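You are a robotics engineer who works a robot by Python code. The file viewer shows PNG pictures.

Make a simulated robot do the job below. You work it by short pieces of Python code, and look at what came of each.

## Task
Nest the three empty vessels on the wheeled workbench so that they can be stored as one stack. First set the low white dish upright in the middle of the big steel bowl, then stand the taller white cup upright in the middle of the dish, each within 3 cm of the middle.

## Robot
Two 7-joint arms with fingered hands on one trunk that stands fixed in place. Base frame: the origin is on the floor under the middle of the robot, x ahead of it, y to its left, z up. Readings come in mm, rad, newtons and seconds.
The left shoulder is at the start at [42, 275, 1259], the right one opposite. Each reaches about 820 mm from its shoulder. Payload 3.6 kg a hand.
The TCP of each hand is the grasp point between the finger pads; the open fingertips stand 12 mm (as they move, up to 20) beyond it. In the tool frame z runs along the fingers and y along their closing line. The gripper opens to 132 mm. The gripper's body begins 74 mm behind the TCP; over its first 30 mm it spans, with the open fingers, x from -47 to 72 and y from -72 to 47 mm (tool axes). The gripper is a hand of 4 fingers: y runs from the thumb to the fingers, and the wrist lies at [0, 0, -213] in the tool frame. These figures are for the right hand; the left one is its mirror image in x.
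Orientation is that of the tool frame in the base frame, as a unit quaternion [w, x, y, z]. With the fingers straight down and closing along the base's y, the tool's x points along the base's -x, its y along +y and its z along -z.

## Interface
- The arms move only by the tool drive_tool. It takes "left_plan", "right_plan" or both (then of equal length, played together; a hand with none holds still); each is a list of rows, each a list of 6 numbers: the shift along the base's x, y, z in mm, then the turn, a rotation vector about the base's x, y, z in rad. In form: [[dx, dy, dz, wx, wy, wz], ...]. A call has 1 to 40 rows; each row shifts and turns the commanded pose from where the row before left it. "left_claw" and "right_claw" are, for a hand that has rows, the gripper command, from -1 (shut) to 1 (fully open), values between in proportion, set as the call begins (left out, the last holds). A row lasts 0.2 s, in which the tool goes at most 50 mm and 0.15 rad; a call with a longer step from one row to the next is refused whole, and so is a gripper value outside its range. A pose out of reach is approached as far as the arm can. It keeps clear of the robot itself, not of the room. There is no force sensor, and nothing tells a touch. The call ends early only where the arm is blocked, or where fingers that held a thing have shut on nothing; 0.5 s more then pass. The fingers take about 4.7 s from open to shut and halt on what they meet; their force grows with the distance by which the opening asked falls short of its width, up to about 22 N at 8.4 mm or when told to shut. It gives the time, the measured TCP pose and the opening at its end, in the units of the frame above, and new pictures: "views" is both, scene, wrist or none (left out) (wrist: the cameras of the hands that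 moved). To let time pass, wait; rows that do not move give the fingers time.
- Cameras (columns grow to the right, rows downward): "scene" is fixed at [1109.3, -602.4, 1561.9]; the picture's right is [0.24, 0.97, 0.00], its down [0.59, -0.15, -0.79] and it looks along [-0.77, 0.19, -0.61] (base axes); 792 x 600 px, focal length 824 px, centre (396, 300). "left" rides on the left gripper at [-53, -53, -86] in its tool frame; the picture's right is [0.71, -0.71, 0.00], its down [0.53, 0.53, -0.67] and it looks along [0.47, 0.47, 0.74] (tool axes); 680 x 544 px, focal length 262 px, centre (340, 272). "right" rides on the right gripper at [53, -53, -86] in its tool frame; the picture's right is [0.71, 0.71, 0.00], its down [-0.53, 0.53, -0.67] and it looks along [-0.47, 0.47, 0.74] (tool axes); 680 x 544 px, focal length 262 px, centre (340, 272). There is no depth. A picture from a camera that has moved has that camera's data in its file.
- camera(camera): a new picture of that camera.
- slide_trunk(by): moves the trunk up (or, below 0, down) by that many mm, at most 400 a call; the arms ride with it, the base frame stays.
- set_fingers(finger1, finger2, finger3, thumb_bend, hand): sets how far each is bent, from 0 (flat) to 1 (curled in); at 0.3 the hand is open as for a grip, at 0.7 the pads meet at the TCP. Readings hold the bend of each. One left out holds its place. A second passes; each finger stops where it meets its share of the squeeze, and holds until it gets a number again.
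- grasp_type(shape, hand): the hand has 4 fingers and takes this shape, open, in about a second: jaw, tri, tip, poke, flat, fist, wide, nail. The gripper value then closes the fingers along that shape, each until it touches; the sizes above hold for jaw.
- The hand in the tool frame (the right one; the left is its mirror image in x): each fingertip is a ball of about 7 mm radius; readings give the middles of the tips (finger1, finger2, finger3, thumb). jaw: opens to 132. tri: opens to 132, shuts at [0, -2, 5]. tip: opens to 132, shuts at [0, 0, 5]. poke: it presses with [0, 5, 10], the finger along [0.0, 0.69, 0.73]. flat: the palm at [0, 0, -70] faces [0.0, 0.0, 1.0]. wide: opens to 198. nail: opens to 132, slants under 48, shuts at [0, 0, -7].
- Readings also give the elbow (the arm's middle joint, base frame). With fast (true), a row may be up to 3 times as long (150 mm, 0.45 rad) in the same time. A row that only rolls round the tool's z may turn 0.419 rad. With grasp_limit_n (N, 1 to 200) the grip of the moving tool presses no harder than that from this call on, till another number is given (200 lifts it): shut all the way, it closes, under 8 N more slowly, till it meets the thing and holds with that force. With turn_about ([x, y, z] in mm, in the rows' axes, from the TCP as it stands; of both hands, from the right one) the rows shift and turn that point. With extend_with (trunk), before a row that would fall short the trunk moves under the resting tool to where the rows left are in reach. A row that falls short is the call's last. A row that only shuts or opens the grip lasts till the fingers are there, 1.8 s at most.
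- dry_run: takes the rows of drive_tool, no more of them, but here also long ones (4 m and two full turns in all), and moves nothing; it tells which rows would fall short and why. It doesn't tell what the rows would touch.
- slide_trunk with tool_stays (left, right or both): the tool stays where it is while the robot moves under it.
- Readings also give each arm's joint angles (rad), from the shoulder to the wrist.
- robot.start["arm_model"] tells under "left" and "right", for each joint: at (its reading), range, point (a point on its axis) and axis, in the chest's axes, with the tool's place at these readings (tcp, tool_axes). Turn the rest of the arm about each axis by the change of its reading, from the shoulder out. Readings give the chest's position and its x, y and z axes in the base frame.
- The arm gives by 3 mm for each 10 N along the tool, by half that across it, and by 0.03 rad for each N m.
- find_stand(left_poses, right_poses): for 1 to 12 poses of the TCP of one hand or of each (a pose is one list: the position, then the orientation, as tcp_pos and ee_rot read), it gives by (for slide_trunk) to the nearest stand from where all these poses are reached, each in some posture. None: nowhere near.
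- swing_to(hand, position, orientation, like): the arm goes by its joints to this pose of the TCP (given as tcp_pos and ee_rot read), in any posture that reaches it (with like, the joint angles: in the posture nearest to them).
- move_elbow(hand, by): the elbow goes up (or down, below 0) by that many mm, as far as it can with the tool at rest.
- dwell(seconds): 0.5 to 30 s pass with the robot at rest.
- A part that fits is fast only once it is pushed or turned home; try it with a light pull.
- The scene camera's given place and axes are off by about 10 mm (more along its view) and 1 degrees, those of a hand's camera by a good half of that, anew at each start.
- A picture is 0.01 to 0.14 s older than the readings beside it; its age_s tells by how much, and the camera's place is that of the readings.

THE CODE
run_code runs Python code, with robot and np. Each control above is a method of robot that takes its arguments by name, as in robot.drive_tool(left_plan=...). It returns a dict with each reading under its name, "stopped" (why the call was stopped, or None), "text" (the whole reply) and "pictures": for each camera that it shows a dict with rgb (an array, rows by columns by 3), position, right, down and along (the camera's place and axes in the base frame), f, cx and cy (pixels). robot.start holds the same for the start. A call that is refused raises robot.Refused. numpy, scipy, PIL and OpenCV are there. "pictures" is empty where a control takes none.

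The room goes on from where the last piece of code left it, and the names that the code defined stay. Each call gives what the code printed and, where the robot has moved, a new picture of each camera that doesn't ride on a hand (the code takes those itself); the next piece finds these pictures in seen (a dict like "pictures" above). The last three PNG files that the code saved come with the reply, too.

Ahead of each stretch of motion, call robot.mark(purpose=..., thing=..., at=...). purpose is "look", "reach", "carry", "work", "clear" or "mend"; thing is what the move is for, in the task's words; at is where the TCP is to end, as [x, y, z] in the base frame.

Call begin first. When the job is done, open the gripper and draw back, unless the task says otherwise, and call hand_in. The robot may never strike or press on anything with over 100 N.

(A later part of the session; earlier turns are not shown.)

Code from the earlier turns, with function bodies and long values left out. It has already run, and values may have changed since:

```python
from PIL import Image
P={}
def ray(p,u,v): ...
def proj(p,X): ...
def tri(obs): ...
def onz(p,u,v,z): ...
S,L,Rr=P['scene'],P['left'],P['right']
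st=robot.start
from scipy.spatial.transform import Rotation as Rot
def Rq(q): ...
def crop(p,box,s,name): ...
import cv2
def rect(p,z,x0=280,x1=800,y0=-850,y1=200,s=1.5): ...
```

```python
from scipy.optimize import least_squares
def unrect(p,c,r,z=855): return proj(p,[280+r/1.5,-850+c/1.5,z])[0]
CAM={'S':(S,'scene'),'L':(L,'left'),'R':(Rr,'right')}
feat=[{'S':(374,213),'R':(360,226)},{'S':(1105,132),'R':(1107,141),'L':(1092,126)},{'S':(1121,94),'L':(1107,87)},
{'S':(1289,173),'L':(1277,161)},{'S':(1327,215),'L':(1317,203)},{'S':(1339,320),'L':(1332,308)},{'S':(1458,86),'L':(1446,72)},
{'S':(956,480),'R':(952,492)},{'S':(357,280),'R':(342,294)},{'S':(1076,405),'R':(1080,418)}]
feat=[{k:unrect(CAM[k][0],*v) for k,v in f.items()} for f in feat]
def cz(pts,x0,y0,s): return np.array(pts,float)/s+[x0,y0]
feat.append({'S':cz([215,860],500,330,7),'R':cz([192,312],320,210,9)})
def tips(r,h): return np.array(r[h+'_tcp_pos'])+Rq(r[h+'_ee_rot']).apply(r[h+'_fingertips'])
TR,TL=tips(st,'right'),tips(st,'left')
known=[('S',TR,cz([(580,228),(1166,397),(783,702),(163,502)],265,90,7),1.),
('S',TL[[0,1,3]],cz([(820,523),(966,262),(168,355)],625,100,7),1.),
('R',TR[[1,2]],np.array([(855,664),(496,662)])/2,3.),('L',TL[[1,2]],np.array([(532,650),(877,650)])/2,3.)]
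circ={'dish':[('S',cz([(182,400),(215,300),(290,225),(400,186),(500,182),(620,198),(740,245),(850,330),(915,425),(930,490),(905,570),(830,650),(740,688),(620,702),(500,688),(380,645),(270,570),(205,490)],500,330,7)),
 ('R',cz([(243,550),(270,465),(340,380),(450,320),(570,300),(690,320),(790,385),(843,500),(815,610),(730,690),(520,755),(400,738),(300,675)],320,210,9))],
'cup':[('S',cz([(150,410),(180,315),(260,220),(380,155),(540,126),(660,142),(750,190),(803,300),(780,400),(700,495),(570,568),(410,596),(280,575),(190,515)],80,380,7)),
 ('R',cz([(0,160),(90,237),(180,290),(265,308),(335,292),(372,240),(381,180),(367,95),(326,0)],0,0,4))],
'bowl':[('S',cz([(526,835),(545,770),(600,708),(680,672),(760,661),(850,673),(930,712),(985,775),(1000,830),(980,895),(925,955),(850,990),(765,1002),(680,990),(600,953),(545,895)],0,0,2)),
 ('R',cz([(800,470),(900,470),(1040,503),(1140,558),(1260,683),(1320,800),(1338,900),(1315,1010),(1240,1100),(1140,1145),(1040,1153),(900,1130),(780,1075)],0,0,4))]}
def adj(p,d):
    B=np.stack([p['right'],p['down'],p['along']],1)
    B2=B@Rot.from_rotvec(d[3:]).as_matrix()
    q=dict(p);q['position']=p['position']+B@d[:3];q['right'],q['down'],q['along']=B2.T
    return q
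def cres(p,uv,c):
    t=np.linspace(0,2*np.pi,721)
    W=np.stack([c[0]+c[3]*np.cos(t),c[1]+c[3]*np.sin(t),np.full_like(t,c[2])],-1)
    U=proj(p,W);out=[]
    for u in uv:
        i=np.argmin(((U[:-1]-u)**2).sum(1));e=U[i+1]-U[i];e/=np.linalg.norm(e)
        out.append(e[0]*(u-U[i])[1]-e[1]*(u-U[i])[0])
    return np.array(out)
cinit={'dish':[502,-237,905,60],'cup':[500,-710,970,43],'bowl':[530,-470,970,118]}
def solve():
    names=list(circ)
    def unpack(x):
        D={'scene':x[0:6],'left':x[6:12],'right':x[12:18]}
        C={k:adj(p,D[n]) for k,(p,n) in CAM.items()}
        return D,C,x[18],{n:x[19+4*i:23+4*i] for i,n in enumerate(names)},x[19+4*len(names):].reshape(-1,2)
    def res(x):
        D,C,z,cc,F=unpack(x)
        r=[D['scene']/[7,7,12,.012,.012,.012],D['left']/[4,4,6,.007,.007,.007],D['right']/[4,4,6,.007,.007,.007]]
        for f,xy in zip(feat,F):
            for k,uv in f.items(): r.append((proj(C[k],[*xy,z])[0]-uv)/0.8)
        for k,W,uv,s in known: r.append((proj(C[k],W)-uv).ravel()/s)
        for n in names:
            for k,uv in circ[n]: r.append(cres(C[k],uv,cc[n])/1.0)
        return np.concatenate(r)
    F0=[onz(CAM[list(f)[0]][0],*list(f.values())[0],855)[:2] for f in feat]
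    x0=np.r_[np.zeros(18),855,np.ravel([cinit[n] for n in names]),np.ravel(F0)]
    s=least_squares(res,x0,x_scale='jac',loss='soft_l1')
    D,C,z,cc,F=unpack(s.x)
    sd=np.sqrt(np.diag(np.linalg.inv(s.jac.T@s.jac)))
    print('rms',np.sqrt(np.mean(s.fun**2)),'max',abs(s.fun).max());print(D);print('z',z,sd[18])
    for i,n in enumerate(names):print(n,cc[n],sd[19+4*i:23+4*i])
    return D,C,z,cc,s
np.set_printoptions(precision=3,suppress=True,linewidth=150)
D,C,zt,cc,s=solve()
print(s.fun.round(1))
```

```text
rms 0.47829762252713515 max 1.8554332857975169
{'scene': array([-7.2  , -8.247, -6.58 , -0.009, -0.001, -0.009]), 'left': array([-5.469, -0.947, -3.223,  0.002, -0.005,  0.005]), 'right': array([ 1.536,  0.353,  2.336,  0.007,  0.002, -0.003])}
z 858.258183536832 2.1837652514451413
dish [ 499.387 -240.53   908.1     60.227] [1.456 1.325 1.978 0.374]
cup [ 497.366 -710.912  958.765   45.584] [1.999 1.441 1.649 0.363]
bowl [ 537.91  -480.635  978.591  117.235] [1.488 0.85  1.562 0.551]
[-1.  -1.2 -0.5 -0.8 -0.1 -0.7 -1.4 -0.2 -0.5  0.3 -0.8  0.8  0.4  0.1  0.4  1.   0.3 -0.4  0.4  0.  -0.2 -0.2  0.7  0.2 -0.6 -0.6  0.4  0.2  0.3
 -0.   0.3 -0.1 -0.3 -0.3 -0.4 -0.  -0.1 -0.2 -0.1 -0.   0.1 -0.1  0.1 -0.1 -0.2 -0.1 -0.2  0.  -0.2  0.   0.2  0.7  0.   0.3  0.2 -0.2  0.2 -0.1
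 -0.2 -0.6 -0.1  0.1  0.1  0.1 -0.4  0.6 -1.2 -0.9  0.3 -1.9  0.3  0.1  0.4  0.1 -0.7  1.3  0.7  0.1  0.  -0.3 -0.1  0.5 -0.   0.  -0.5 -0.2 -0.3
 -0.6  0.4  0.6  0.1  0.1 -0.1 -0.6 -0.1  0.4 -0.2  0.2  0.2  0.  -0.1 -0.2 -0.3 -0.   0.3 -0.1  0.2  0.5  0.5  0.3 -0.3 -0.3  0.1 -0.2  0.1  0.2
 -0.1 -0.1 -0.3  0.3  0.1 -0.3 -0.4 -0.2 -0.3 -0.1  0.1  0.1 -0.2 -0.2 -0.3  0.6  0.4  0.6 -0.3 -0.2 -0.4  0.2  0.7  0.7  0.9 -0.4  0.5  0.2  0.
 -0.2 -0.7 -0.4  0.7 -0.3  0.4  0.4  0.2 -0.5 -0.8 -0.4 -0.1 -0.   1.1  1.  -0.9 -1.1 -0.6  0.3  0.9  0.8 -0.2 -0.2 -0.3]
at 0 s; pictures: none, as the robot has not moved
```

```python
Rt=Rq(st['right_ee_rot']);tp=np.array(st['right_tcp_pos'])
for n,a,b in [('thumb k1',(255,226),(310,437)),('thumb k2',(190,408),(331,284))]:
    X,e=tri([(C['S'],*cz(a,265,90,7)),(C['R'],b[0]/2,b[1]/2)]);print(n,Rt.inv().apply(X-tp),e)
def onx(p,u,v,x):
    o,d=ray(p,u,v);return o+d*(x-o[0])/d[0]
for a in [(1090,146),(1152,308),(255,226),(190,408)]:
    print(Rt.inv().apply(onx(C['S'],*cz(a,265,90,7),tp[0]+9)-tp))
def fitc(obs,c,z0,r0,fixz=False):
    f=lambda x:np.concatenate([cres(p,uv,[c[0],c[1],z0 if fixz else x[0],x[1]]) for p,uv in obs])
    s=least_squares(f,[z0,r0]);return s.x,np.sqrt(np.mean(s.fun**2))
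print('dish floor',fitc([(C['S'],cz([(250,510),(330,455),(450,425),(560,437),(680,490),(770,570),(803,635)],500,330,7)),(C['R'],cz([(310,480),(380,545),(500,573),(620,550),(710,480)],320,210,9))],cc['dish'],862,50))
print('dish foot',fitc([(C['S'],cz([(215,680),(290,785),(400,848),(540,875),(680,860),(770,800)],500,330,7)),(C['R'],cz([(350,270),(440,222),(550,203),(660,225)],320,210,9))],cc['dish'],858,50))
print('cup foot',fitc([(C['S'],cz([(380,960),(560,1010),(690,975),(790,900),(845,790)],80,380,7)),(C['R'],cz([(590,140),(580,205),(545,240),(575,60)],0,0,4))],cc['cup'],858,38))
print('bowl inner rim',fitc([(C['S'],cz([(545,835),(765,679),(982,830),(765,994),(620,718),(900,712)],0,0,2))],cc['bowl'],975,108))
print('bowl foot',fitc([(C['S'],cz([(590,1030),(660,1087),(770,1112),(870,1087),(935,1025)],0,0,2)),(C['R'],cz([(900,455),(1000,443),(1120,475),(1220,560)],0,0,4))],cc['bowl'],865,95))
qd=[0,0,1,0]
for n,p in [('dish',[499,-240,895]),('bowl',[538,-481,900]),('bowlhi',[538,-481,1100]),('cup',[497,-711,940]),('cuphi',[497,-711,1080])]:
    print(n,robot.find_stand(right_poses=[p+qd])['text'])
    print('  ',robot.dry_run(right_plan=[list(np.array(p)-tp)+[0,0,0]])['text'])
crop(S,(250,315,515,570),5,'a.png')
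```

```text
thumb k1 [  3.416 -57.907 -34.107] [np.float64(0.6), np.float64(0.6)]
thumb k2 [  3.947 -68.908  -7.408] [np.float64(0.7), np.float64(0.7)]
[ -8.963  58.151 -39.481]
[ -8.891  67.962 -13.609]
[ -9.198 -58.836 -40.154]
[ -9.167 -69.533 -14.07 ]
dish floor (array([860.493,  49.3  ]), np.float64(0.24221284092363882))
dish foot (array([856.405,  50.572]), np.float64(0.4724576406386165))
cup foot (array([858.463,  38.499]), np.float64(0.5422237800449671))
bowl inner rim (array([973.101, 109.101]), np.float64(0.31550663441005755))
bowl foot (array([877.189, 104.03 ]), np.float64(0.7805304890407899))
dish by: -100.0
   right hand would fall short: row 1 (row 1: joint 1, 2 at its end (1 is at the shoulder); short by 194.0 mm and 0.0 rad; another posture of the arm reaches the last pose; with extend_with the robot looks for a place from which the rows are in reach)
right fingertips at the last pose, as now bent (base frame): [[426.0, -239.0, 891.0], [499.0, -167.0, 891.0], [570.0, -239.0, 891.0], [498.0, -312.0, 891.0]]
bowl by: -200.0
   right hand would fall short: row 1 (row 1: joint 1, 2 at its end (1 is at the shoulder); short by 146.0 mm and 0.0 rad; another posture of the arm reaches the last pose; with extend_with the robot looks for a place from which the rows are in reach)
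right fingertips at the last pose, as now bent (base frame): [[465.0, -480.0, 896.0], [538.0, -408.0, 896.0], [609.0, -480.0, 896.0], [537.0, -553.0, 896.0]]
bowlhi by: 0.0
   right hand would fall short: row 1 (row 1: joint 1, 2 at its end (1 is at the shoulder); short by 45.0 mm and 0.0 rad; another posture of the arm reaches the last pose; with extend_with the robot looks for a place from which the rows are in reach)
right fingertips at the last pose, as now bent (base frame): [[465.0, -480.0, 1096.0], [538.0, -408.0, 1096.0], [609.0, -480.0, 1096.0], [537.0, -553.0, 1096.0]]
cup by: None
   right hand would fall short: row 1 (row 1: joint 1, 2 at its end (1 is at the shoulder); short by 157.0 mm and 0.0 rad; no clear posture reaches the last pose from here; it does with the tool turned by [-0.367, -0.367, 0.0] rad about the base axes; with extend_with the robot looks for a place from which the rows are in reach)
right fingertips at the last pose, as now bent (base frame): [[424.0, -710.0, 936.0], [497.0, -638.0, 936.0], [568.0, -710.0, 936.0], [496.0, -783.0, 936.0]]
cuphi by: None
   right hand would fall short: row 1 (row 1: joint 1, 2 at its end (1 is at the shoulder); short by 97.0 mm and 0.0 rad; no clear posture reaches the last pose from here; it does with the tool turned by [-0.524, 0.0, 0.0] rad about the base axes; with extend_with the robot looks for a place from which the rows are in reach)
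right fingertips at the last pose, as now bent (base frame): [[424.0, -710.0, 1076.0], [497.0, -638.0, 1076.0], [568.0, -710.0, 1076.0], [496.0, -783.0, 1076.0]]
at 0 s; pictures: scene, a.png
```

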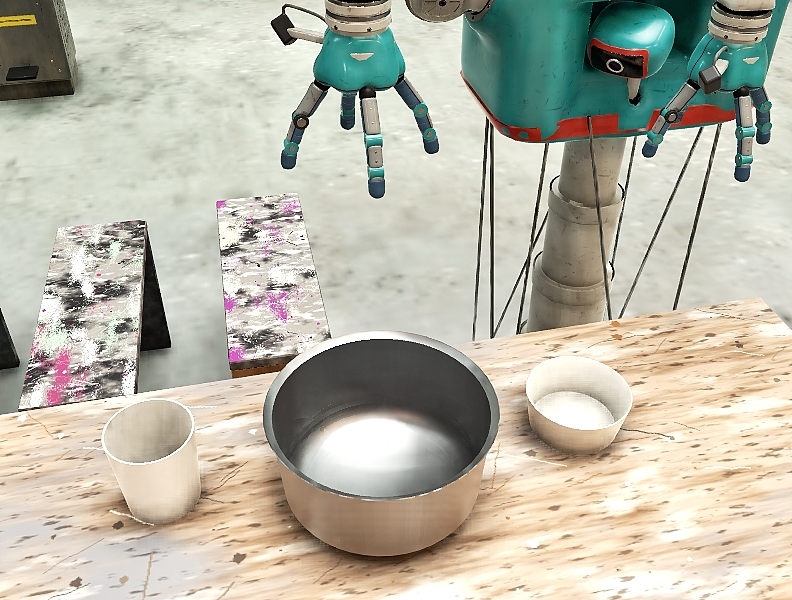

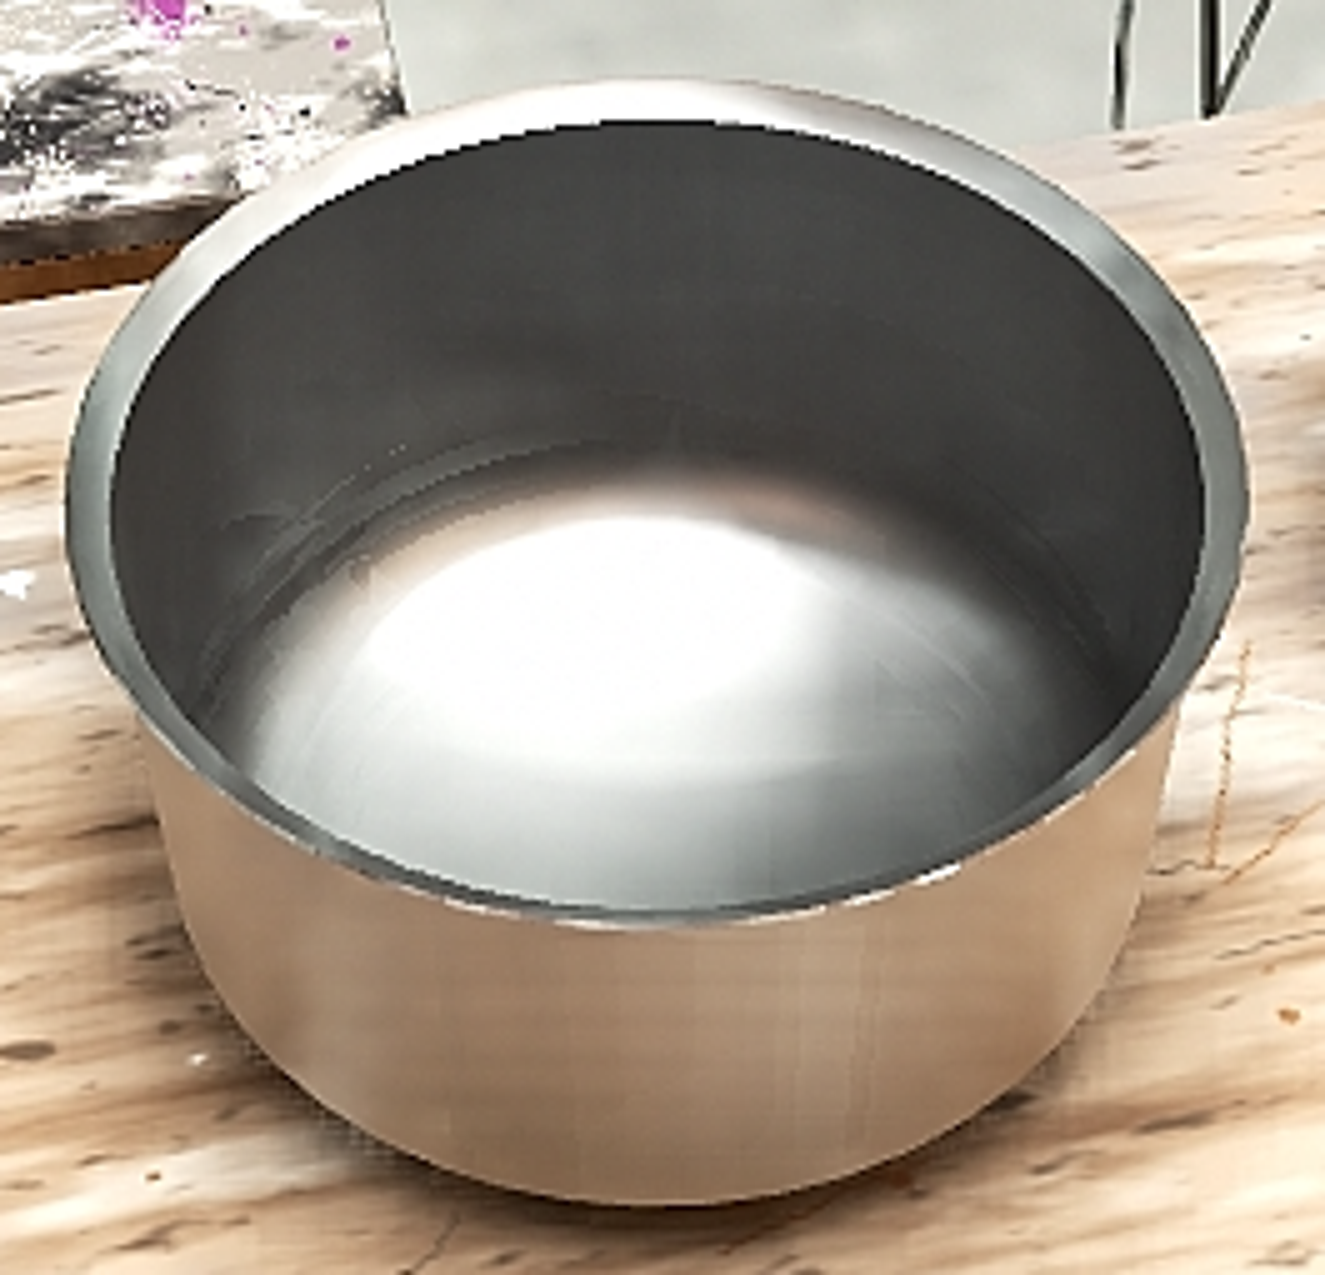

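```python
AM=st['arm_model']['right']
a0=np.array(AM['at']);rng=np.array(AM['range']);pt=np.array(AM['point']);ax=np.array(AM['axis']);ax/=np.linalg.norm(ax,axis=1)[:,None]
CP=np.array(st['chest position']);CA=np.array(st['chest axes']).T
def fk(q,dz=0,full=False):
    R=np.eye(3);t=np.zeros(3);pts=[]
    for i in range(7):
        pts.append(R@pt[i]+t)
        Ri=Rot.from_rotvec(ax[i]*(q[i]-a0[i])).as_matrix()
        t=t+R@(pt[i]-Ri@pt[i]);R=R@Ri
    p=CA@(R@np.array(AM['tcp'])+t)+CP+[0,0,dz];Ro=CA@R@np.array(AM['tool_axes']).T
    if full: return p,Ro,np.array(pts)@CA.T+CP+[0,0,dz]
    return p,Ro
q0=np.array(st['right_joint angles'])
print(fk(q0,0,True))
def ik(p,R,qs,dz,w=1.0,m=0.05):
    def f(q):
        pp,RR=fk(q,dz)
        return np.r_[pp-p,300*Rot.from_matrix(RR@R.as_matrix().T).as_rotvec(),w*(q-qs)]
    s=least_squares(f,np.clip(qs,rng[:,0]+m+1e-3,rng[:,1]-m-1e-3),bounds=(rng[:,0]+m,rng[:,1]-m),max_nfev=80)
    return s.x,np.linalg.norm(s.fun[:6])
Rd=Rq(qd)
rs=np.random.RandomState(0)
for dz in [-100,-150,-200]:
  for n,p in [('dish',[499,-240,903]),('bowl',[538,-481,906])]:
    print(dz,n)
    for qs in [[1.0,0.5,0,1,0,0,0],[1.8,0.35,-1.2,1.6,-1.3,1.6,0],[1.8,.35,1.2,1.6,1.3,1.6,0],[1.8,.35,-1.2,1.6,1.3,-1.6,0],q0]:
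        q,e=ik(np.array(p),Rd,np.array(qs),dz);print('  ',q,round(e,1),fk(q,dz,True)[2][3])
```

```text
(array([ 378.648, -463.936, 1183.333]), array([[-1.   ,  0.001, -0.001],
       [ 0.001,  1.   , -0.001],
       [ 0.001, -0.001, -1.   ]]), array([[  20.471, -214.304, 1235.405],
       [  12.066, -281.801, 1237.278],
       [  28.505, -353.103, 1295.629],
       [  95.74 , -514.913, 1429.108],
       [ 192.363, -513.15 , 1430.603],
       [ 378.776, -463.722, 1396.252],
       [ 378.7  , -463.851, 1341.247]]))
-100 dish
   [ 0.958  0.685 -0.626  1.578  1.127 -1.927 -0.758] 0.0 [ 291.205 -421.251 1027.265]
   [ 2.125  0.72  -2.516  2.027 -1.772  0.443 -2.952] 108.6 [ 299.707 -340.376 1322.819]
   [ 2.061 -0.351  2.453  1.579  1.39   1.229  0.829] 0.0 [ 278.193  -76.873 1207.483]
   [ 1.304  0.93  -1.235  1.592  1.533 -1.504 -0.653] 0.0 [ 301.104 -450.518 1136.209]
   [-1.102  2.516  0.967  1.897 -1.18   0.87   2.359] 114.9 [ 195.627 -480.258 1289.042]
-100 bowl
   [ 0.886  0.9   -0.348  1.108  0.996 -1.863 -1.475] 0.0 [ 256.393 -483.435 1051.351]
   [ 1.822  1.184 -2.516  1.862 -2.344  0.451 -2.952] 189.3 [ 251.317 -486.152 1253.723]
   [1.506 0.126 1.777 1.125 1.714 1.589 0.6  ] 0.0 [ 351.44  -259.782 1117.724]
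   [ 1.186  1.161 -1.158  1.124  1.591 -1.495 -1.37 ] 0.0 [ 250.618 -509.7   1140.351]
   [-1.102  2.516  0.627  1.427 -0.85   0.891  1.68 ] 77.9 [ 193.838 -486.83  1281.866]
-150 dish
   [ 1.073  0.748 -0.662  1.586  1.259 -1.957 -0.707] 0.0 [ 302.385 -427.623 1015.768]
   [ 2.235  0.761 -2.516  2.095 -1.729  0.475 -2.952] 124.6 [ 278.669 -343.729 1302.002]
   [ 2.127 -0.351  2.384  1.588  1.351  1.341  0.837] 0.0 [ 270.529  -72.617 1175.353]
   [ 1.366  0.954 -1.176  1.599  1.591 -1.599 -0.652] 0.0 [ 300.969 -451.189 1107.227]
   [-1.102  2.516  1.073  1.84  -1.138  1.003  2.343] 97.6 [ 195.61  -478.466 1241.554]
-150 bowl
   [ 0.965  0.928 -0.332  1.113  1.015 -1.957 -1.469] 0.0 [ 264.16  -484.299 1024.76 ]
   [ 1.94   1.204 -2.516  1.954 -2.262  0.568 -2.952] 209.1 [ 241.53  -482.76  1228.978]
   [1.577 0.149 1.736 1.131 1.67  1.669 0.594] 0.0 [ 353.332 -259.649 1093.513]
   [ 1.263  1.192 -1.138  1.129  1.609 -1.591 -1.37 ] 0.0 [ 249.941 -510.091 1112.069]
   [-1.102  2.516  0.723  1.332 -0.86   1.047  1.667] 60.7 [ 194.622 -484.877 1233.721]
-200 dish
   [ 1.214  0.818 -0.734  1.569  1.407 -1.957 -0.67 ] 0.0 [ 309.609 -432.865 1011.878]
   [ 2.343  0.798 -2.516  2.15  -1.684  0.506 -2.952] 142.8 [ 255.758 -346.943 1277.386]
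   [ 2.165 -0.351  2.281  1.572  1.327  1.472  0.845] 0.0 [ 265.303  -70.661 1137.302]
   [ 1.431  0.965 -1.117  1.578  1.644 -1.697 -0.657] 0.0 [ 301.574 -448.441 1077.615]
   [-1.102  2.516  1.183  1.777 -1.106  1.14   2.33 ] 85.6 [ 195.301 -476.757 1194.272]
-200 bowl
   [ 1.106  1.03  -0.511  1.088  1.194 -1.957 -1.427] 0.0 [ 265.927 -493.018 1020.434]
   [ 2.059  1.216 -2.516  2.028 -2.174  0.67  -2.952] 229.2 [ 230.4   -478.066 1203.122]
   [1.646 0.185 1.694 1.103 1.628 1.747 0.601] 0.0 [ 353.361 -263.582 1070.095]
   [ 1.348  1.203 -1.118  1.101  1.617 -1.693 -1.381] 0.0 [ 251.801 -506.427 1082.662]
   [-1.102  2.516  0.832  1.234 -0.886  1.206  1.658] 49.2 [ 195.247 -482.752 1185.99 ]
at 0 s; pictures: none, as the robot has not moved
```

```python
qn=np.array([1.3,0.93,-1.235,1.59,-1.61,1.5,2.0])
def lean(th,az,yaw=0):
    # fingers lean toward azimuth az by th
    return Rot.from_rotvec(th*np.array([np.sin(az),-np.cos(az),0]))*Rot.from_rotvec([0,0,yaw])*Rd
for dz in [0,-60,-120]:
    for n,p,R in [('dish',[499,-240,903],Rd),('dishhi',[499,-240,1060],Rd),('bowlhi',[538,-481,1060],Rd),('bowl',[538,-481,906],Rd)]+[(f'cup{z} {th}',[497,-711,z],lean(th,-np.pi/4)) for th in [0.15,.2,.25,.3,.35,.4] for z in [945,1100]]:
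        q,e=ik(np.array(p),R,qn,dz);F=fk(q,dz,True)[2];print(dz,n,q,round(e,1),F[3].round(),np.linalg.norm(F[5]-F[1]).round())
```

```text
0 dish [ 1.15   0.835 -1.286  1.496 -1.752  1.361  2.459] 0.0 [ 300. -440. 1181.] 480.0
0 dishhi [ 1.393  0.963 -1.197  1.598 -1.528  1.594  2.488] 0.0 [ 301. -451. 1265.] 461.0
0 bowlhi [ 1.29   1.199 -1.178  1.128 -1.508  1.582  1.771] 0.0 [ 250. -510. 1268.] 538.0
0 bowl [ 1.068  1.049 -1.226  1.008 -1.572  1.305  1.728] 0.0 [ 259. -496. 1195.] 554.0
0 cup945 0.15 [ 1.09   1.039 -1.195  0.202 -1.445  1.253  0.927] 1.8 [ 263. -492. 1199.] 603.0
0 cup1100 0.15 [ 1.348  1.215 -1.2    0.355 -1.574  1.521  0.998] 0.1 [ 249. -509. 1282.] 601.0
0 cup945 0.2 [ 1.005  1.176 -1.143  0.517 -1.508  1.187  1.107] 0.0 [ 229. -524. 1205.] 595.0
0 cup1100 0.2 [ 1.285  1.326 -1.181  0.601 -1.565  1.465  1.128] 0.0 [ 220. -532. 1283.] 590.0
0 cup945 0.25 [ 0.967  1.248 -1.159  0.679 -1.524  1.117  1.209] 0.0 [ 211. -538. 1211.] 585.0
0 cup1100 0.25 [ 1.248  1.393 -1.176  0.747 -1.567  1.407  1.209] 0.0 [ 202. -544. 1285.] 580.0
0 cup945 0.3 [ 0.942  1.301 -1.18   0.797 -1.547  1.048  1.293] 0.0 [ 198. -547. 1216.] 576.0
0 cup1100 0.3 [ 1.219  1.446 -1.178  0.862 -1.575  1.348  1.276] 0.0 [ 187. -552. 1287.] 570.0
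0 cup945 0.35 [ 0.926  1.344 -1.204  0.894 -1.58   0.982  1.372] 0.0 [ 187. -554. 1222.] 566.0
0 cup1100 0.35 [ 1.197  1.492 -1.185  0.96  -1.591  1.289  1.336] 0.0 [ 174. -558. 1290.] 559.0
0 cup945 0.4 [ 0.916  1.38  -1.232  0.977 -1.622  0.917  1.452] 0.0 [ 178. -559. 1227.] 557.0
0 cup1100 0.4 [ 1.179  1.532 -1.196  1.046 -1.612  1.231  1.394] 0.0 [ 163. -563. 1292.] 549.0
-60 dish [ 1.237  0.896 -1.251  1.567 -1.671  1.45   2.481] 0.0 [ 301. -448. 1154.] 467.0
-60 dishhi [ 1.496  0.982 -1.166  1.566 -1.446  1.689  2.478] 0.0 [ 300. -447. 1235.] 467.0
-60 bowlhi [ 1.397  1.209 -1.161  1.087 -1.496  1.702  1.754] 0.0 [ 252. -504. 1233.] 544.0
-60 bowl [ 1.146  1.129 -1.209  1.095 -1.546  1.406  1.761] 0.0 [ 253. -506. 1165.] 543.0
-60 cup945 0.15 [ 1.14   1.184 -1.157  0.423 -1.518  1.352  1.041] 0.1 [ 242. -517. 1174.] 599.0
-60 cup1100 0.15 [ 1.525  1.173 -1.334  0.197 -1.553  1.602  0.913] 5.6 [ 263. -489. 1254.] 603.0
-60 cup945 0.2 [ 1.088  1.276 -1.16   0.629 -1.52   1.285  1.157] 0.0 [ 218. -536. 1179.] 589.0
-60 cup1100 0.2 [ 1.462  1.273 -1.221  0.421 -1.621  1.577  1.03 ] 0.1 [ 239. -512. 1251.] 599.0
-60 cup945 0.25 [ 1.057  1.338 -1.17   0.765 -1.53   1.219  1.239] 0.0 [ 202. -546. 1183.] 578.0
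-60 cup1100 0.25 [ 1.406  1.369 -1.194  0.632 -1.616  1.53   1.142] 0.0 [ 214. -531. 1250.] 588.0
-60 cup945 0.3 [ 1.035  1.387 -1.186  0.873 -1.549  1.153  1.311] 0.0 [ 189. -554. 1188.] 568.0
-60 cup1100 0.3 [ 1.367  1.433 -1.181  0.771 -1.619  1.479  1.217] 0.0 [ 197. -543. 1249.] 578.0
-60 cup945 0.35 [ 1.019  1.429 -1.205  0.965 -1.575  1.089  1.379] 0.0 [ 178. -560. 1192.] 559.0
-60 cup1100 0.35 [ 1.336  1.484 -1.176  0.883 -1.627  1.426  1.28 ] 0.0 [ 182. -551. 1250.] 567.0
-60 cup945 0.4 [ 1.008  1.465 -1.227  1.045 -1.611  1.027  1.448] 0.0 [ 168. -564. 1197.] 549.0
-60 cup1100 0.4 [ 1.31   1.529 -1.175  0.979 -1.64   1.372  1.337] 0.0 [ 169. -557. 1251.] 557.0
-120 dish [ 1.332  0.942 -1.217  1.598 -1.582  1.538  2.489] 0.0 [ 301. -451. 1126.] 461.0
-120 dishhi [ 1.603  0.983 -1.14   1.495 -1.377  1.791  2.456] 0.0 [ 300. -438. 1205.] 480.0
-120 bowlhi [ 1.518  1.191 -1.155  0.993 -1.502  1.824  1.715] 0.0 [ 258. -492. 1199.] 555.0
-120 bowl [ 1.235  1.181 -1.189  1.13  -1.52   1.516  1.772] 0.0 [ 250. -510. 1133.] 538.0
-120 cup945 0.15 [ 1.256  1.23  -1.178  0.434 -1.547  1.458  1.041] 0.1 [ 241. -518. 1144.] 598.0
-120 cup1100 0.15 [ 1.649  1.19  -1.309  0.195 -1.658  1.682  0.911] 17.1 [ 258. -483. 1224.] 603.0
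-120 cup945 0.2 [ 1.204  1.323 -1.171  0.638 -1.543  1.397  1.152] 0.0 [ 217. -536. 1147.] 588.0
-120 cup1100 0.2 [ 1.64   1.187 -1.221  0.195 -1.743  1.659  0.91 ] 8.5 [ 258. -483. 1224.] 603.0
-120 cup945 0.25 [ 1.17   1.385 -1.174  0.774 -1.548  1.335  1.229] 0.0 [ 200. -547. 1150.] 578.0
-120 cup1100 0.25 [ 1.633  1.225 -1.28   0.274 -1.681  1.624  0.952] 0.2 [ 251. -492. 1223.] 602.0
-120 cup945 0.3 [ 1.145  1.435 -1.182  0.884 -1.56   1.273  1.296] 0.0 [ 186. -554. 1154.] 567.0
-120 cup1100 0.3 [ 1.557  1.362 -1.22   0.575 -1.682  1.595  1.108] 0.0 [ 217. -522. 1216.] 592.0
-120 cup945 0.35 [ 1.126  1.479 -1.194  0.977 -1.58   1.212  1.358] 0.0 [ 174. -560. 1157.] 557.0
-120 cup1100 0.35 [ 1.511  1.432 -1.193  0.729 -1.685  1.553  1.189] 0.0 [ 199. -535. 1213.] 581.0
-120 cup945 0.4 [ 1.112  1.517 -1.21   1.06  -1.607  1.152  1.42 ] 0.0 [ 163. -564. 1161.] 547.0
-120 cup1100 0.4 [ 1.473  1.487 -1.176  0.848 -1.692  1.507  1.254] 0.0 [ 184. -544. 1211.] 571.0
at 0 s; pictures: none, as the robot has not moved
```

```python
for qs in [[1.39,.96,-1.2,1.6,-1.53,1.6,2.49],[1.2,1.3,-1.2,1.6,-1.4,1.5,2.4],[1.0,.8,-.7,1.6,-1.8,1.9,2.4],[1.6,1.1,-1.6,1.6,-1.4,1.3,2.5]]:
    q,e=ik(np.array([499,-240,1000]),Rd,np.array(qs),0);print(q,e)
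    for t in np.linspace(0,1,9):
        p,R,F=fk(q0+(q-q0)*t,0,True);print('   ',p.round(),R[:,2].round(2),F[3].round(),F[5].round())
print(robot.dry_run(right_plan=[[119,225,-60,0,0,0],[0,0,-100,0,0,0]])['text'])
```

```text
[ 1.302  0.929 -1.241  1.591 -1.61   1.497  2.488] 0.0006211910387576007
    [ 379. -464. 1183.] [-0. -0. -1.] [  96. -515. 1429.] [ 379. -464. 1396.]
    [ 366. -518. 1174.] [ 0.07  0.05 -1.  ] [  63. -547. 1397.] [ 352. -527. 1386.]
    [ 362. -544. 1142.] [ 0.1   0.12 -0.99] [  51. -572. 1352.] [ 340. -569. 1352.]
    [ 372. -541. 1097.] [ 0.1   0.2  -0.98] [  61. -586. 1302.] [ 350. -582. 1304.]
    [ 396. -507. 1052.] [ 0.07  0.26 -0.96] [  92. -588. 1256.] [ 380. -563. 1257.]
    [ 427. -451. 1018.] [ 0.02  0.29 -0.96] [ 140. -575. 1223.] [ 422. -513. 1222.]
    [ 457. -380.  998.] [-0.03  0.26 -0.97] [ 197. -547. 1208.] [ 463. -435. 1204.]
    [ 481. -307.  993.] [-0.05  0.16 -0.99] [ 253. -505. 1212.] [ 491. -340. 1203.]
    [ 499. -240. 1000.] [-0.  0. -1.] [ 301. -450. 1235.] [ 499. -240. 1213.]
[ 1.322  0.934 -1.272  1.591 -1.594  1.477  2.489] 0.0018348803973232421
    [ 379. -464. 1183.] [-0. -0. -1.] [  96. -515. 1429.] [ 379. -464. 1396.]
    [ 367. -518. 1174.] [ 0.07  0.05 -1.  ] [  63. -547. 1397.] [ 352. -528. 1386.]
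    [ 362. -544. 1142.] [ 0.11  0.12 -0.99] [  50. -572. 1352.] [ 340. -570. 1352.]
    [ 373. -540. 1097.] [ 0.11  0.2  -0.97] [  61. -586. 1302.] [ 350. -582. 1304.]
    [ 397. -506. 1052.] [ 0.08  0.27 -0.96] [  92. -588. 1257.] [ 381. -563. 1256.]
    [ 428. -449. 1018.] [ 0.02  0.3  -0.96] [ 141. -575. 1225.] [ 423. -512. 1221.]
    [ 458. -378.  998.] [-0.03  0.26 -0.96] [ 198. -547. 1211.] [ 464. -434. 1204.]
    [ 481. -305.  993.] [-0.05  0.16 -0.99] [ 254. -504. 1216.] [ 492. -339. 1203.]
    [ 499. -240. 1000.] [-0.  0. -1.] [ 302. -450. 1240.] [ 499. -240. 1213.]
[ 1.013  0.755 -0.751  1.579 -1.918  1.831  2.422] 0.000608173249665274
    [ 379. -464. 1183.] [-0. -0. -1.] [  96. -515. 1429.] [ 379. -464. 1396.]
    [ 363. -520. 1175.] [ 0.05  0.03 -1.  ] [  63. -550. 1391.] [ 352. -526. 1387.]
    [ 355. -552. 1143.] [ 0.07  0.08 -0.99] [  50. -576. 1340.] [ 339. -569. 1355.]
    [ 360. -556. 1098.] [ 0.07  0.14 -0.99] [  57. -590. 1283.] [ 346. -585. 1308.]
    [ 380. -531. 1051.] [ 0.03  0.19 -0.98] [  85. -590. 1229.] [ 373. -571. 1260.]
    [ 411. -480. 1013.] [-0.01  0.21 -0.98] [ 130. -573. 1184.] [ 413. -526. 1221.]
    [ 446. -410.  991.] [-0.05  0.19 -0.98] [ 185. -541. 1154.] [ 456. -451. 1200.]
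    [ 477. -328.  987.] [-0.05  0.12 -0.99] [ 242. -494. 1142.] [ 489. -353. 1198.]
    [ 499. -240. 1000.] [-0.  0. -1.] [ 293. -433. 1148.] [ 499. -240. 1213.]
[ 1.548  0.959 -1.616  1.593 -1.412  1.268  2.474] 0.0005801953972621579
    [ 379. -464. 1183.] [-0. -0. -1.] [  96. -515. 1429.] [ 379. -464. 1396.]
    [ 368. -517. 1173.] [ 0.08  0.07 -0.99] [  62. -547. 1398.] [ 350. -531. 1384.]
    [ 367. -540. 1137.] [ 0.13  0.16 -0.98] [  50. -571. 1353.] [ 339. -574. 1345.]
    [ 382. -528. 1090.] [ 0.14  0.26 -0.96] [  64. -586. 1305.] [ 353. -583. 1293.]
    [ 409. -485. 1046.] [ 0.1   0.34 -0.94] [ 100. -586. 1264.] [ 388. -557. 1245.]
    [ 440. -420. 1014.] [ 0.04  0.37 -0.93] [ 153. -571. 1240.] [ 432. -498. 1212.]
    [ 465. -348.  997.] [-0.03  0.32 -0.95] [ 211. -540. 1236.] [ 470. -416. 1198.]
    [ 483. -284.  992.] [-0.05  0.2  -0.98] [ 266. -495. 1256.] [ 494. -326. 1201.]
    [ 499. -240. 1000.] [ 0.  0. -1.] [ 305. -439. 1294.] [ 499. -240. 1213.]
right hand would fall short: row 1, 2 (row 1: joint 1, 2 at its end (1 is at the shoulder); short by 93.0 mm and 0.0 rad; another posture of the arm reaches the last pose; with extend_with the robot looks for a place from which the rows are in reach)
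right fingertips at the last pose, as now bent (base frame): [[427.0, -239.0, 1018.0], [499.0, -167.0, 1018.0], [571.0, -239.0, 1018.0], [499.0, -312.0, 1018.0]]
at 0 s; pictures: scene
```

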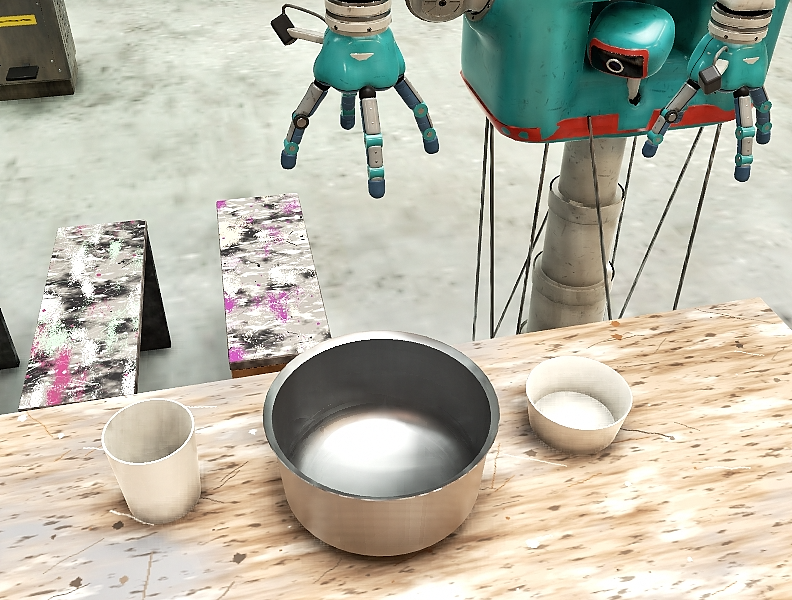

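```python
tgt=[499.,-240.5,1070.]
q,e=ik(np.array(tgt),Rd,np.array([1.39,.96,-1.2,1.6,-1.53,1.6,2.49]),0);print(q)
robot.mark(purpose='reach',thing='low white dish',at=[499,-240.5,903])
r=robot.swing_to(hand='right',position=tgt,orientation=qd,like=[float(x) for x in q])
print(r['text'])
def snap(name='r.png',s=2):
    p=robot.camera(camera='right')['pictures']['right']
    im=Image.fromarray(p['rgb']);im.resize((im.width*s,im.height*s),Image.LANCZOS).save(name);return p
r1=r;R1=snap()
```

```text
[ 1.407  0.967 -1.187  1.595 -1.516  1.612  2.487]
time: 4.7
left_tcp_pos: [351.7, -47.4, 1128.6]
left_ee_rot: [-0.001, 0.0, 1.0, 0.0]
left_grip_width: 132.1
left_shape: jaw
left_bend: [0.3, 0.3, 0.3, 0.3]
left_fingertips: [[-73.4, 0.1, 4.5], [-0.3, 72.4, 5.6], [72.3, 0.1, 6.1], [0.5, -73.3, 4.6]]
left_joint angles: [1.794, 0.353, -1.227, 1.627, -1.347, 1.606, 0.08]
left_elbow: [346.9, 239.4, 1326.4]
right_tcp_pos: [499.6, -240.2, 1070.4]
right_ee_rot: [0.001, 0.001, 1.0, 0.001]
right_grip_width: 131.9
right_shape: jaw
right_bend: [0.3, 0.3, 0.3, 0.3]
right_fingertips: [[71.8, -0.1, 5.4], [0.5, 72.0, 4.6], [-72.0, 0.3, 3.7], [0.3, -73.1, 5.1]]
right_joint angles: [1.408, 0.97, -1.183, 1.606, -1.513, 1.616, 2.498]
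right_elbow: [301.8, -453.8, 1270.9]
trunk travel left (down, up): [-511.0, 164.0]
chest position: [1.7, 0.3, 1233.6]
chest axes: [[1.0, -0.0003, -0.0094], [0.0003, 1.0, 0.0], [0.0094, 0.0, 1.0]]
at 5 s; pictures: scene, r.png
```

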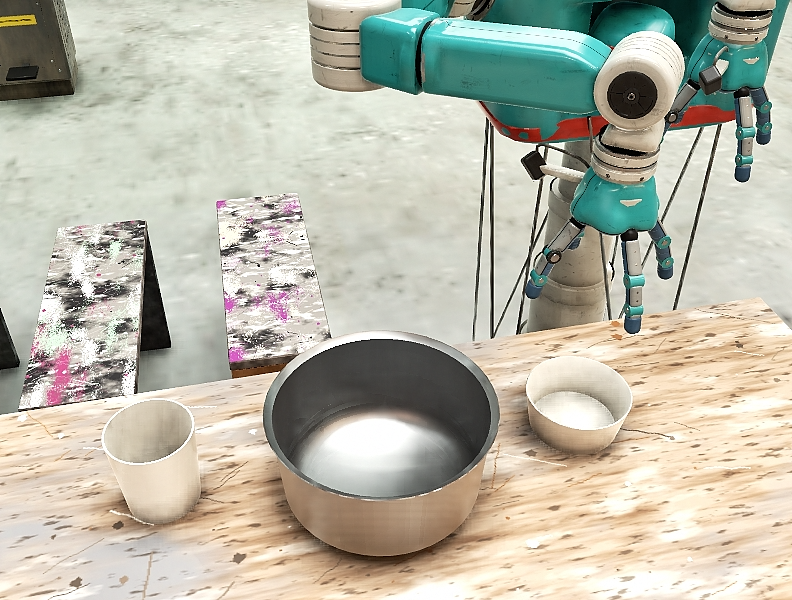

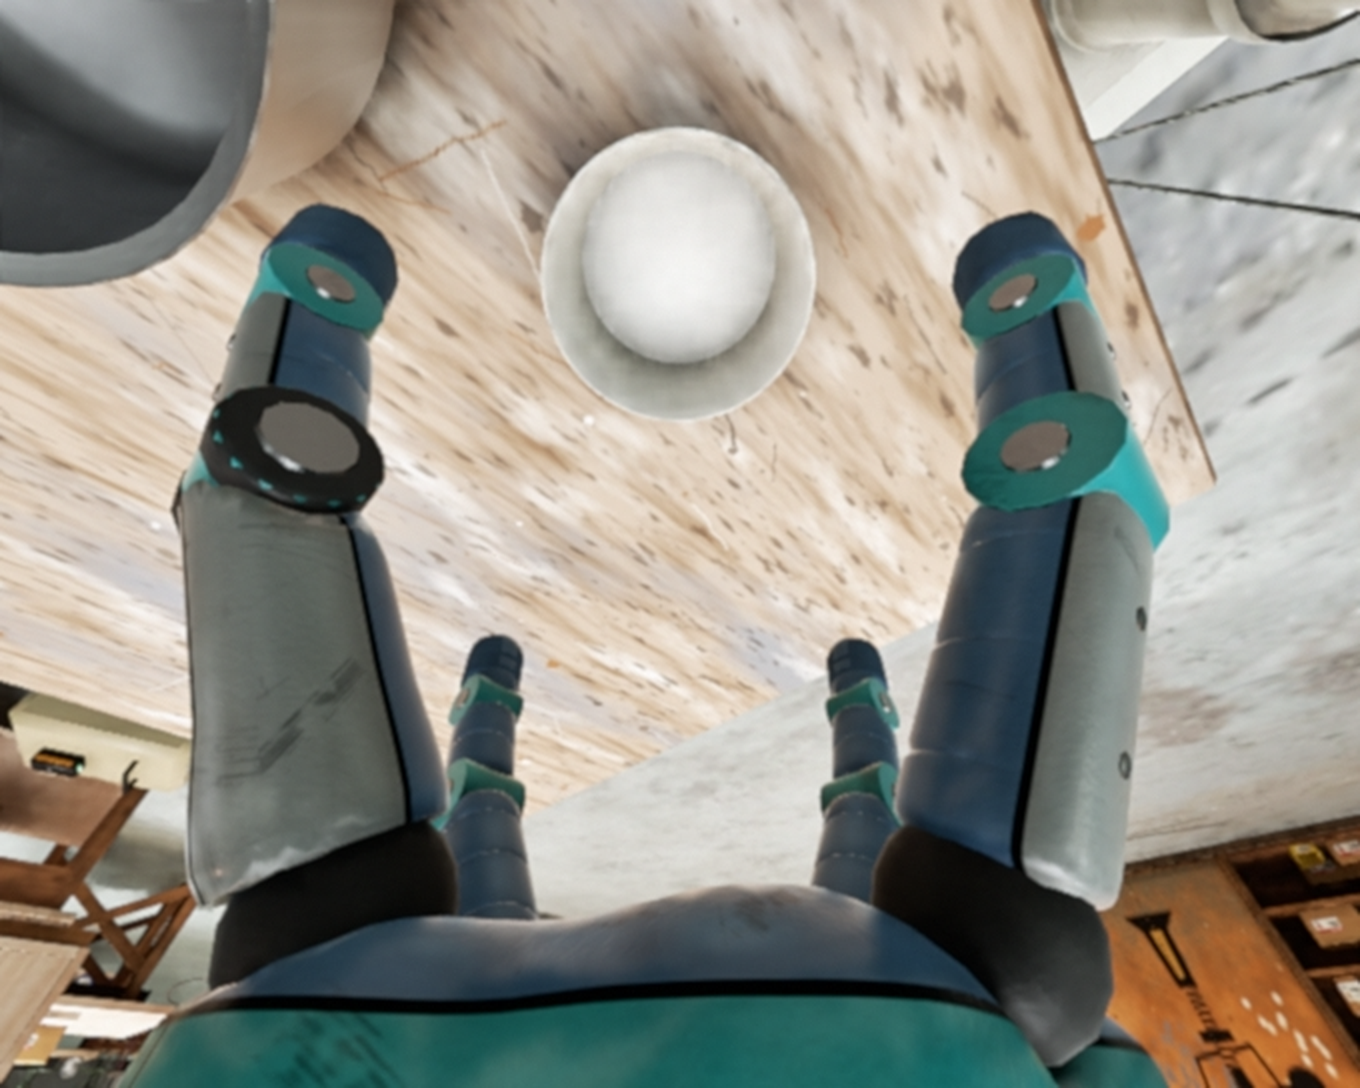

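```python
S1=seen['scene']
CAM['R1']=(R1,'right')
from PIL import ImageDraw
def overlay(p,circles,box,s,name,pts=None):
    im=Image.fromarray(p['rgb']).crop(box); im=im.resize((im.width*s,im.height*s),Image.BICUBIC);d=ImageDraw.Draw(im)
    t=np.linspace(0,2*np.pi,61)
    W=[np.stack([c[0]+c[3]*np.cos(t),c[1]+c[3]*np.sin(t),np.full_like(t,c[2])],-1) for c in circles]
    if pts is not None: W.append(pts)
    for u in (proj(p,np.concatenate(W))-box[:2])*s: d.ellipse([u[0]-2,u[1]-2,u[0]+2,u[1]+2],fill=(255,0,0))
    im.save(name)
overlay(adj(R1,D['right']),[cc['dish'],cc['bowl'],[*cc['dish'][:2],860.5,49.3]],(250,45,430,235),6,'a.png')
overlay(adj(S1,D['scene']),[cc['dish'],cc['bowl']],(510,240,690,460),6,'b.png',tips(r1,'right'))
overlay(adj(R1,D['right']),[cc['bowl']],(0,0,260,180),5,'c.png')
rv=(lean(0.23,-np.pi/4)*Rd.inv()).as_rotvec()
print(robot.dry_run(right_plan=[[0,0,-168,0,0,0],[0,0,165,0,0,0],[38,-240,0,0,0,0],[0,0,-165,0,0,0],[0,0,130,0,0,0],[-41,-230,0,*rv],[0,0,-88,0,0,0],[0,0,150,0,0,0],[41,230,0,0,0,0],[0,0,-146,0,0,0]])['text'])
```

```text
every row is in reach
right fingertips at the last pose, as now bent (base frame): [[467.0, -482.0, 932.0], [539.0, -410.0, 932.0], [609.0, -480.0, 955.0], [537.0, -553.0, 955.0]]
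at 5 s; pictures: scene, a.png, b.png, c.png
```

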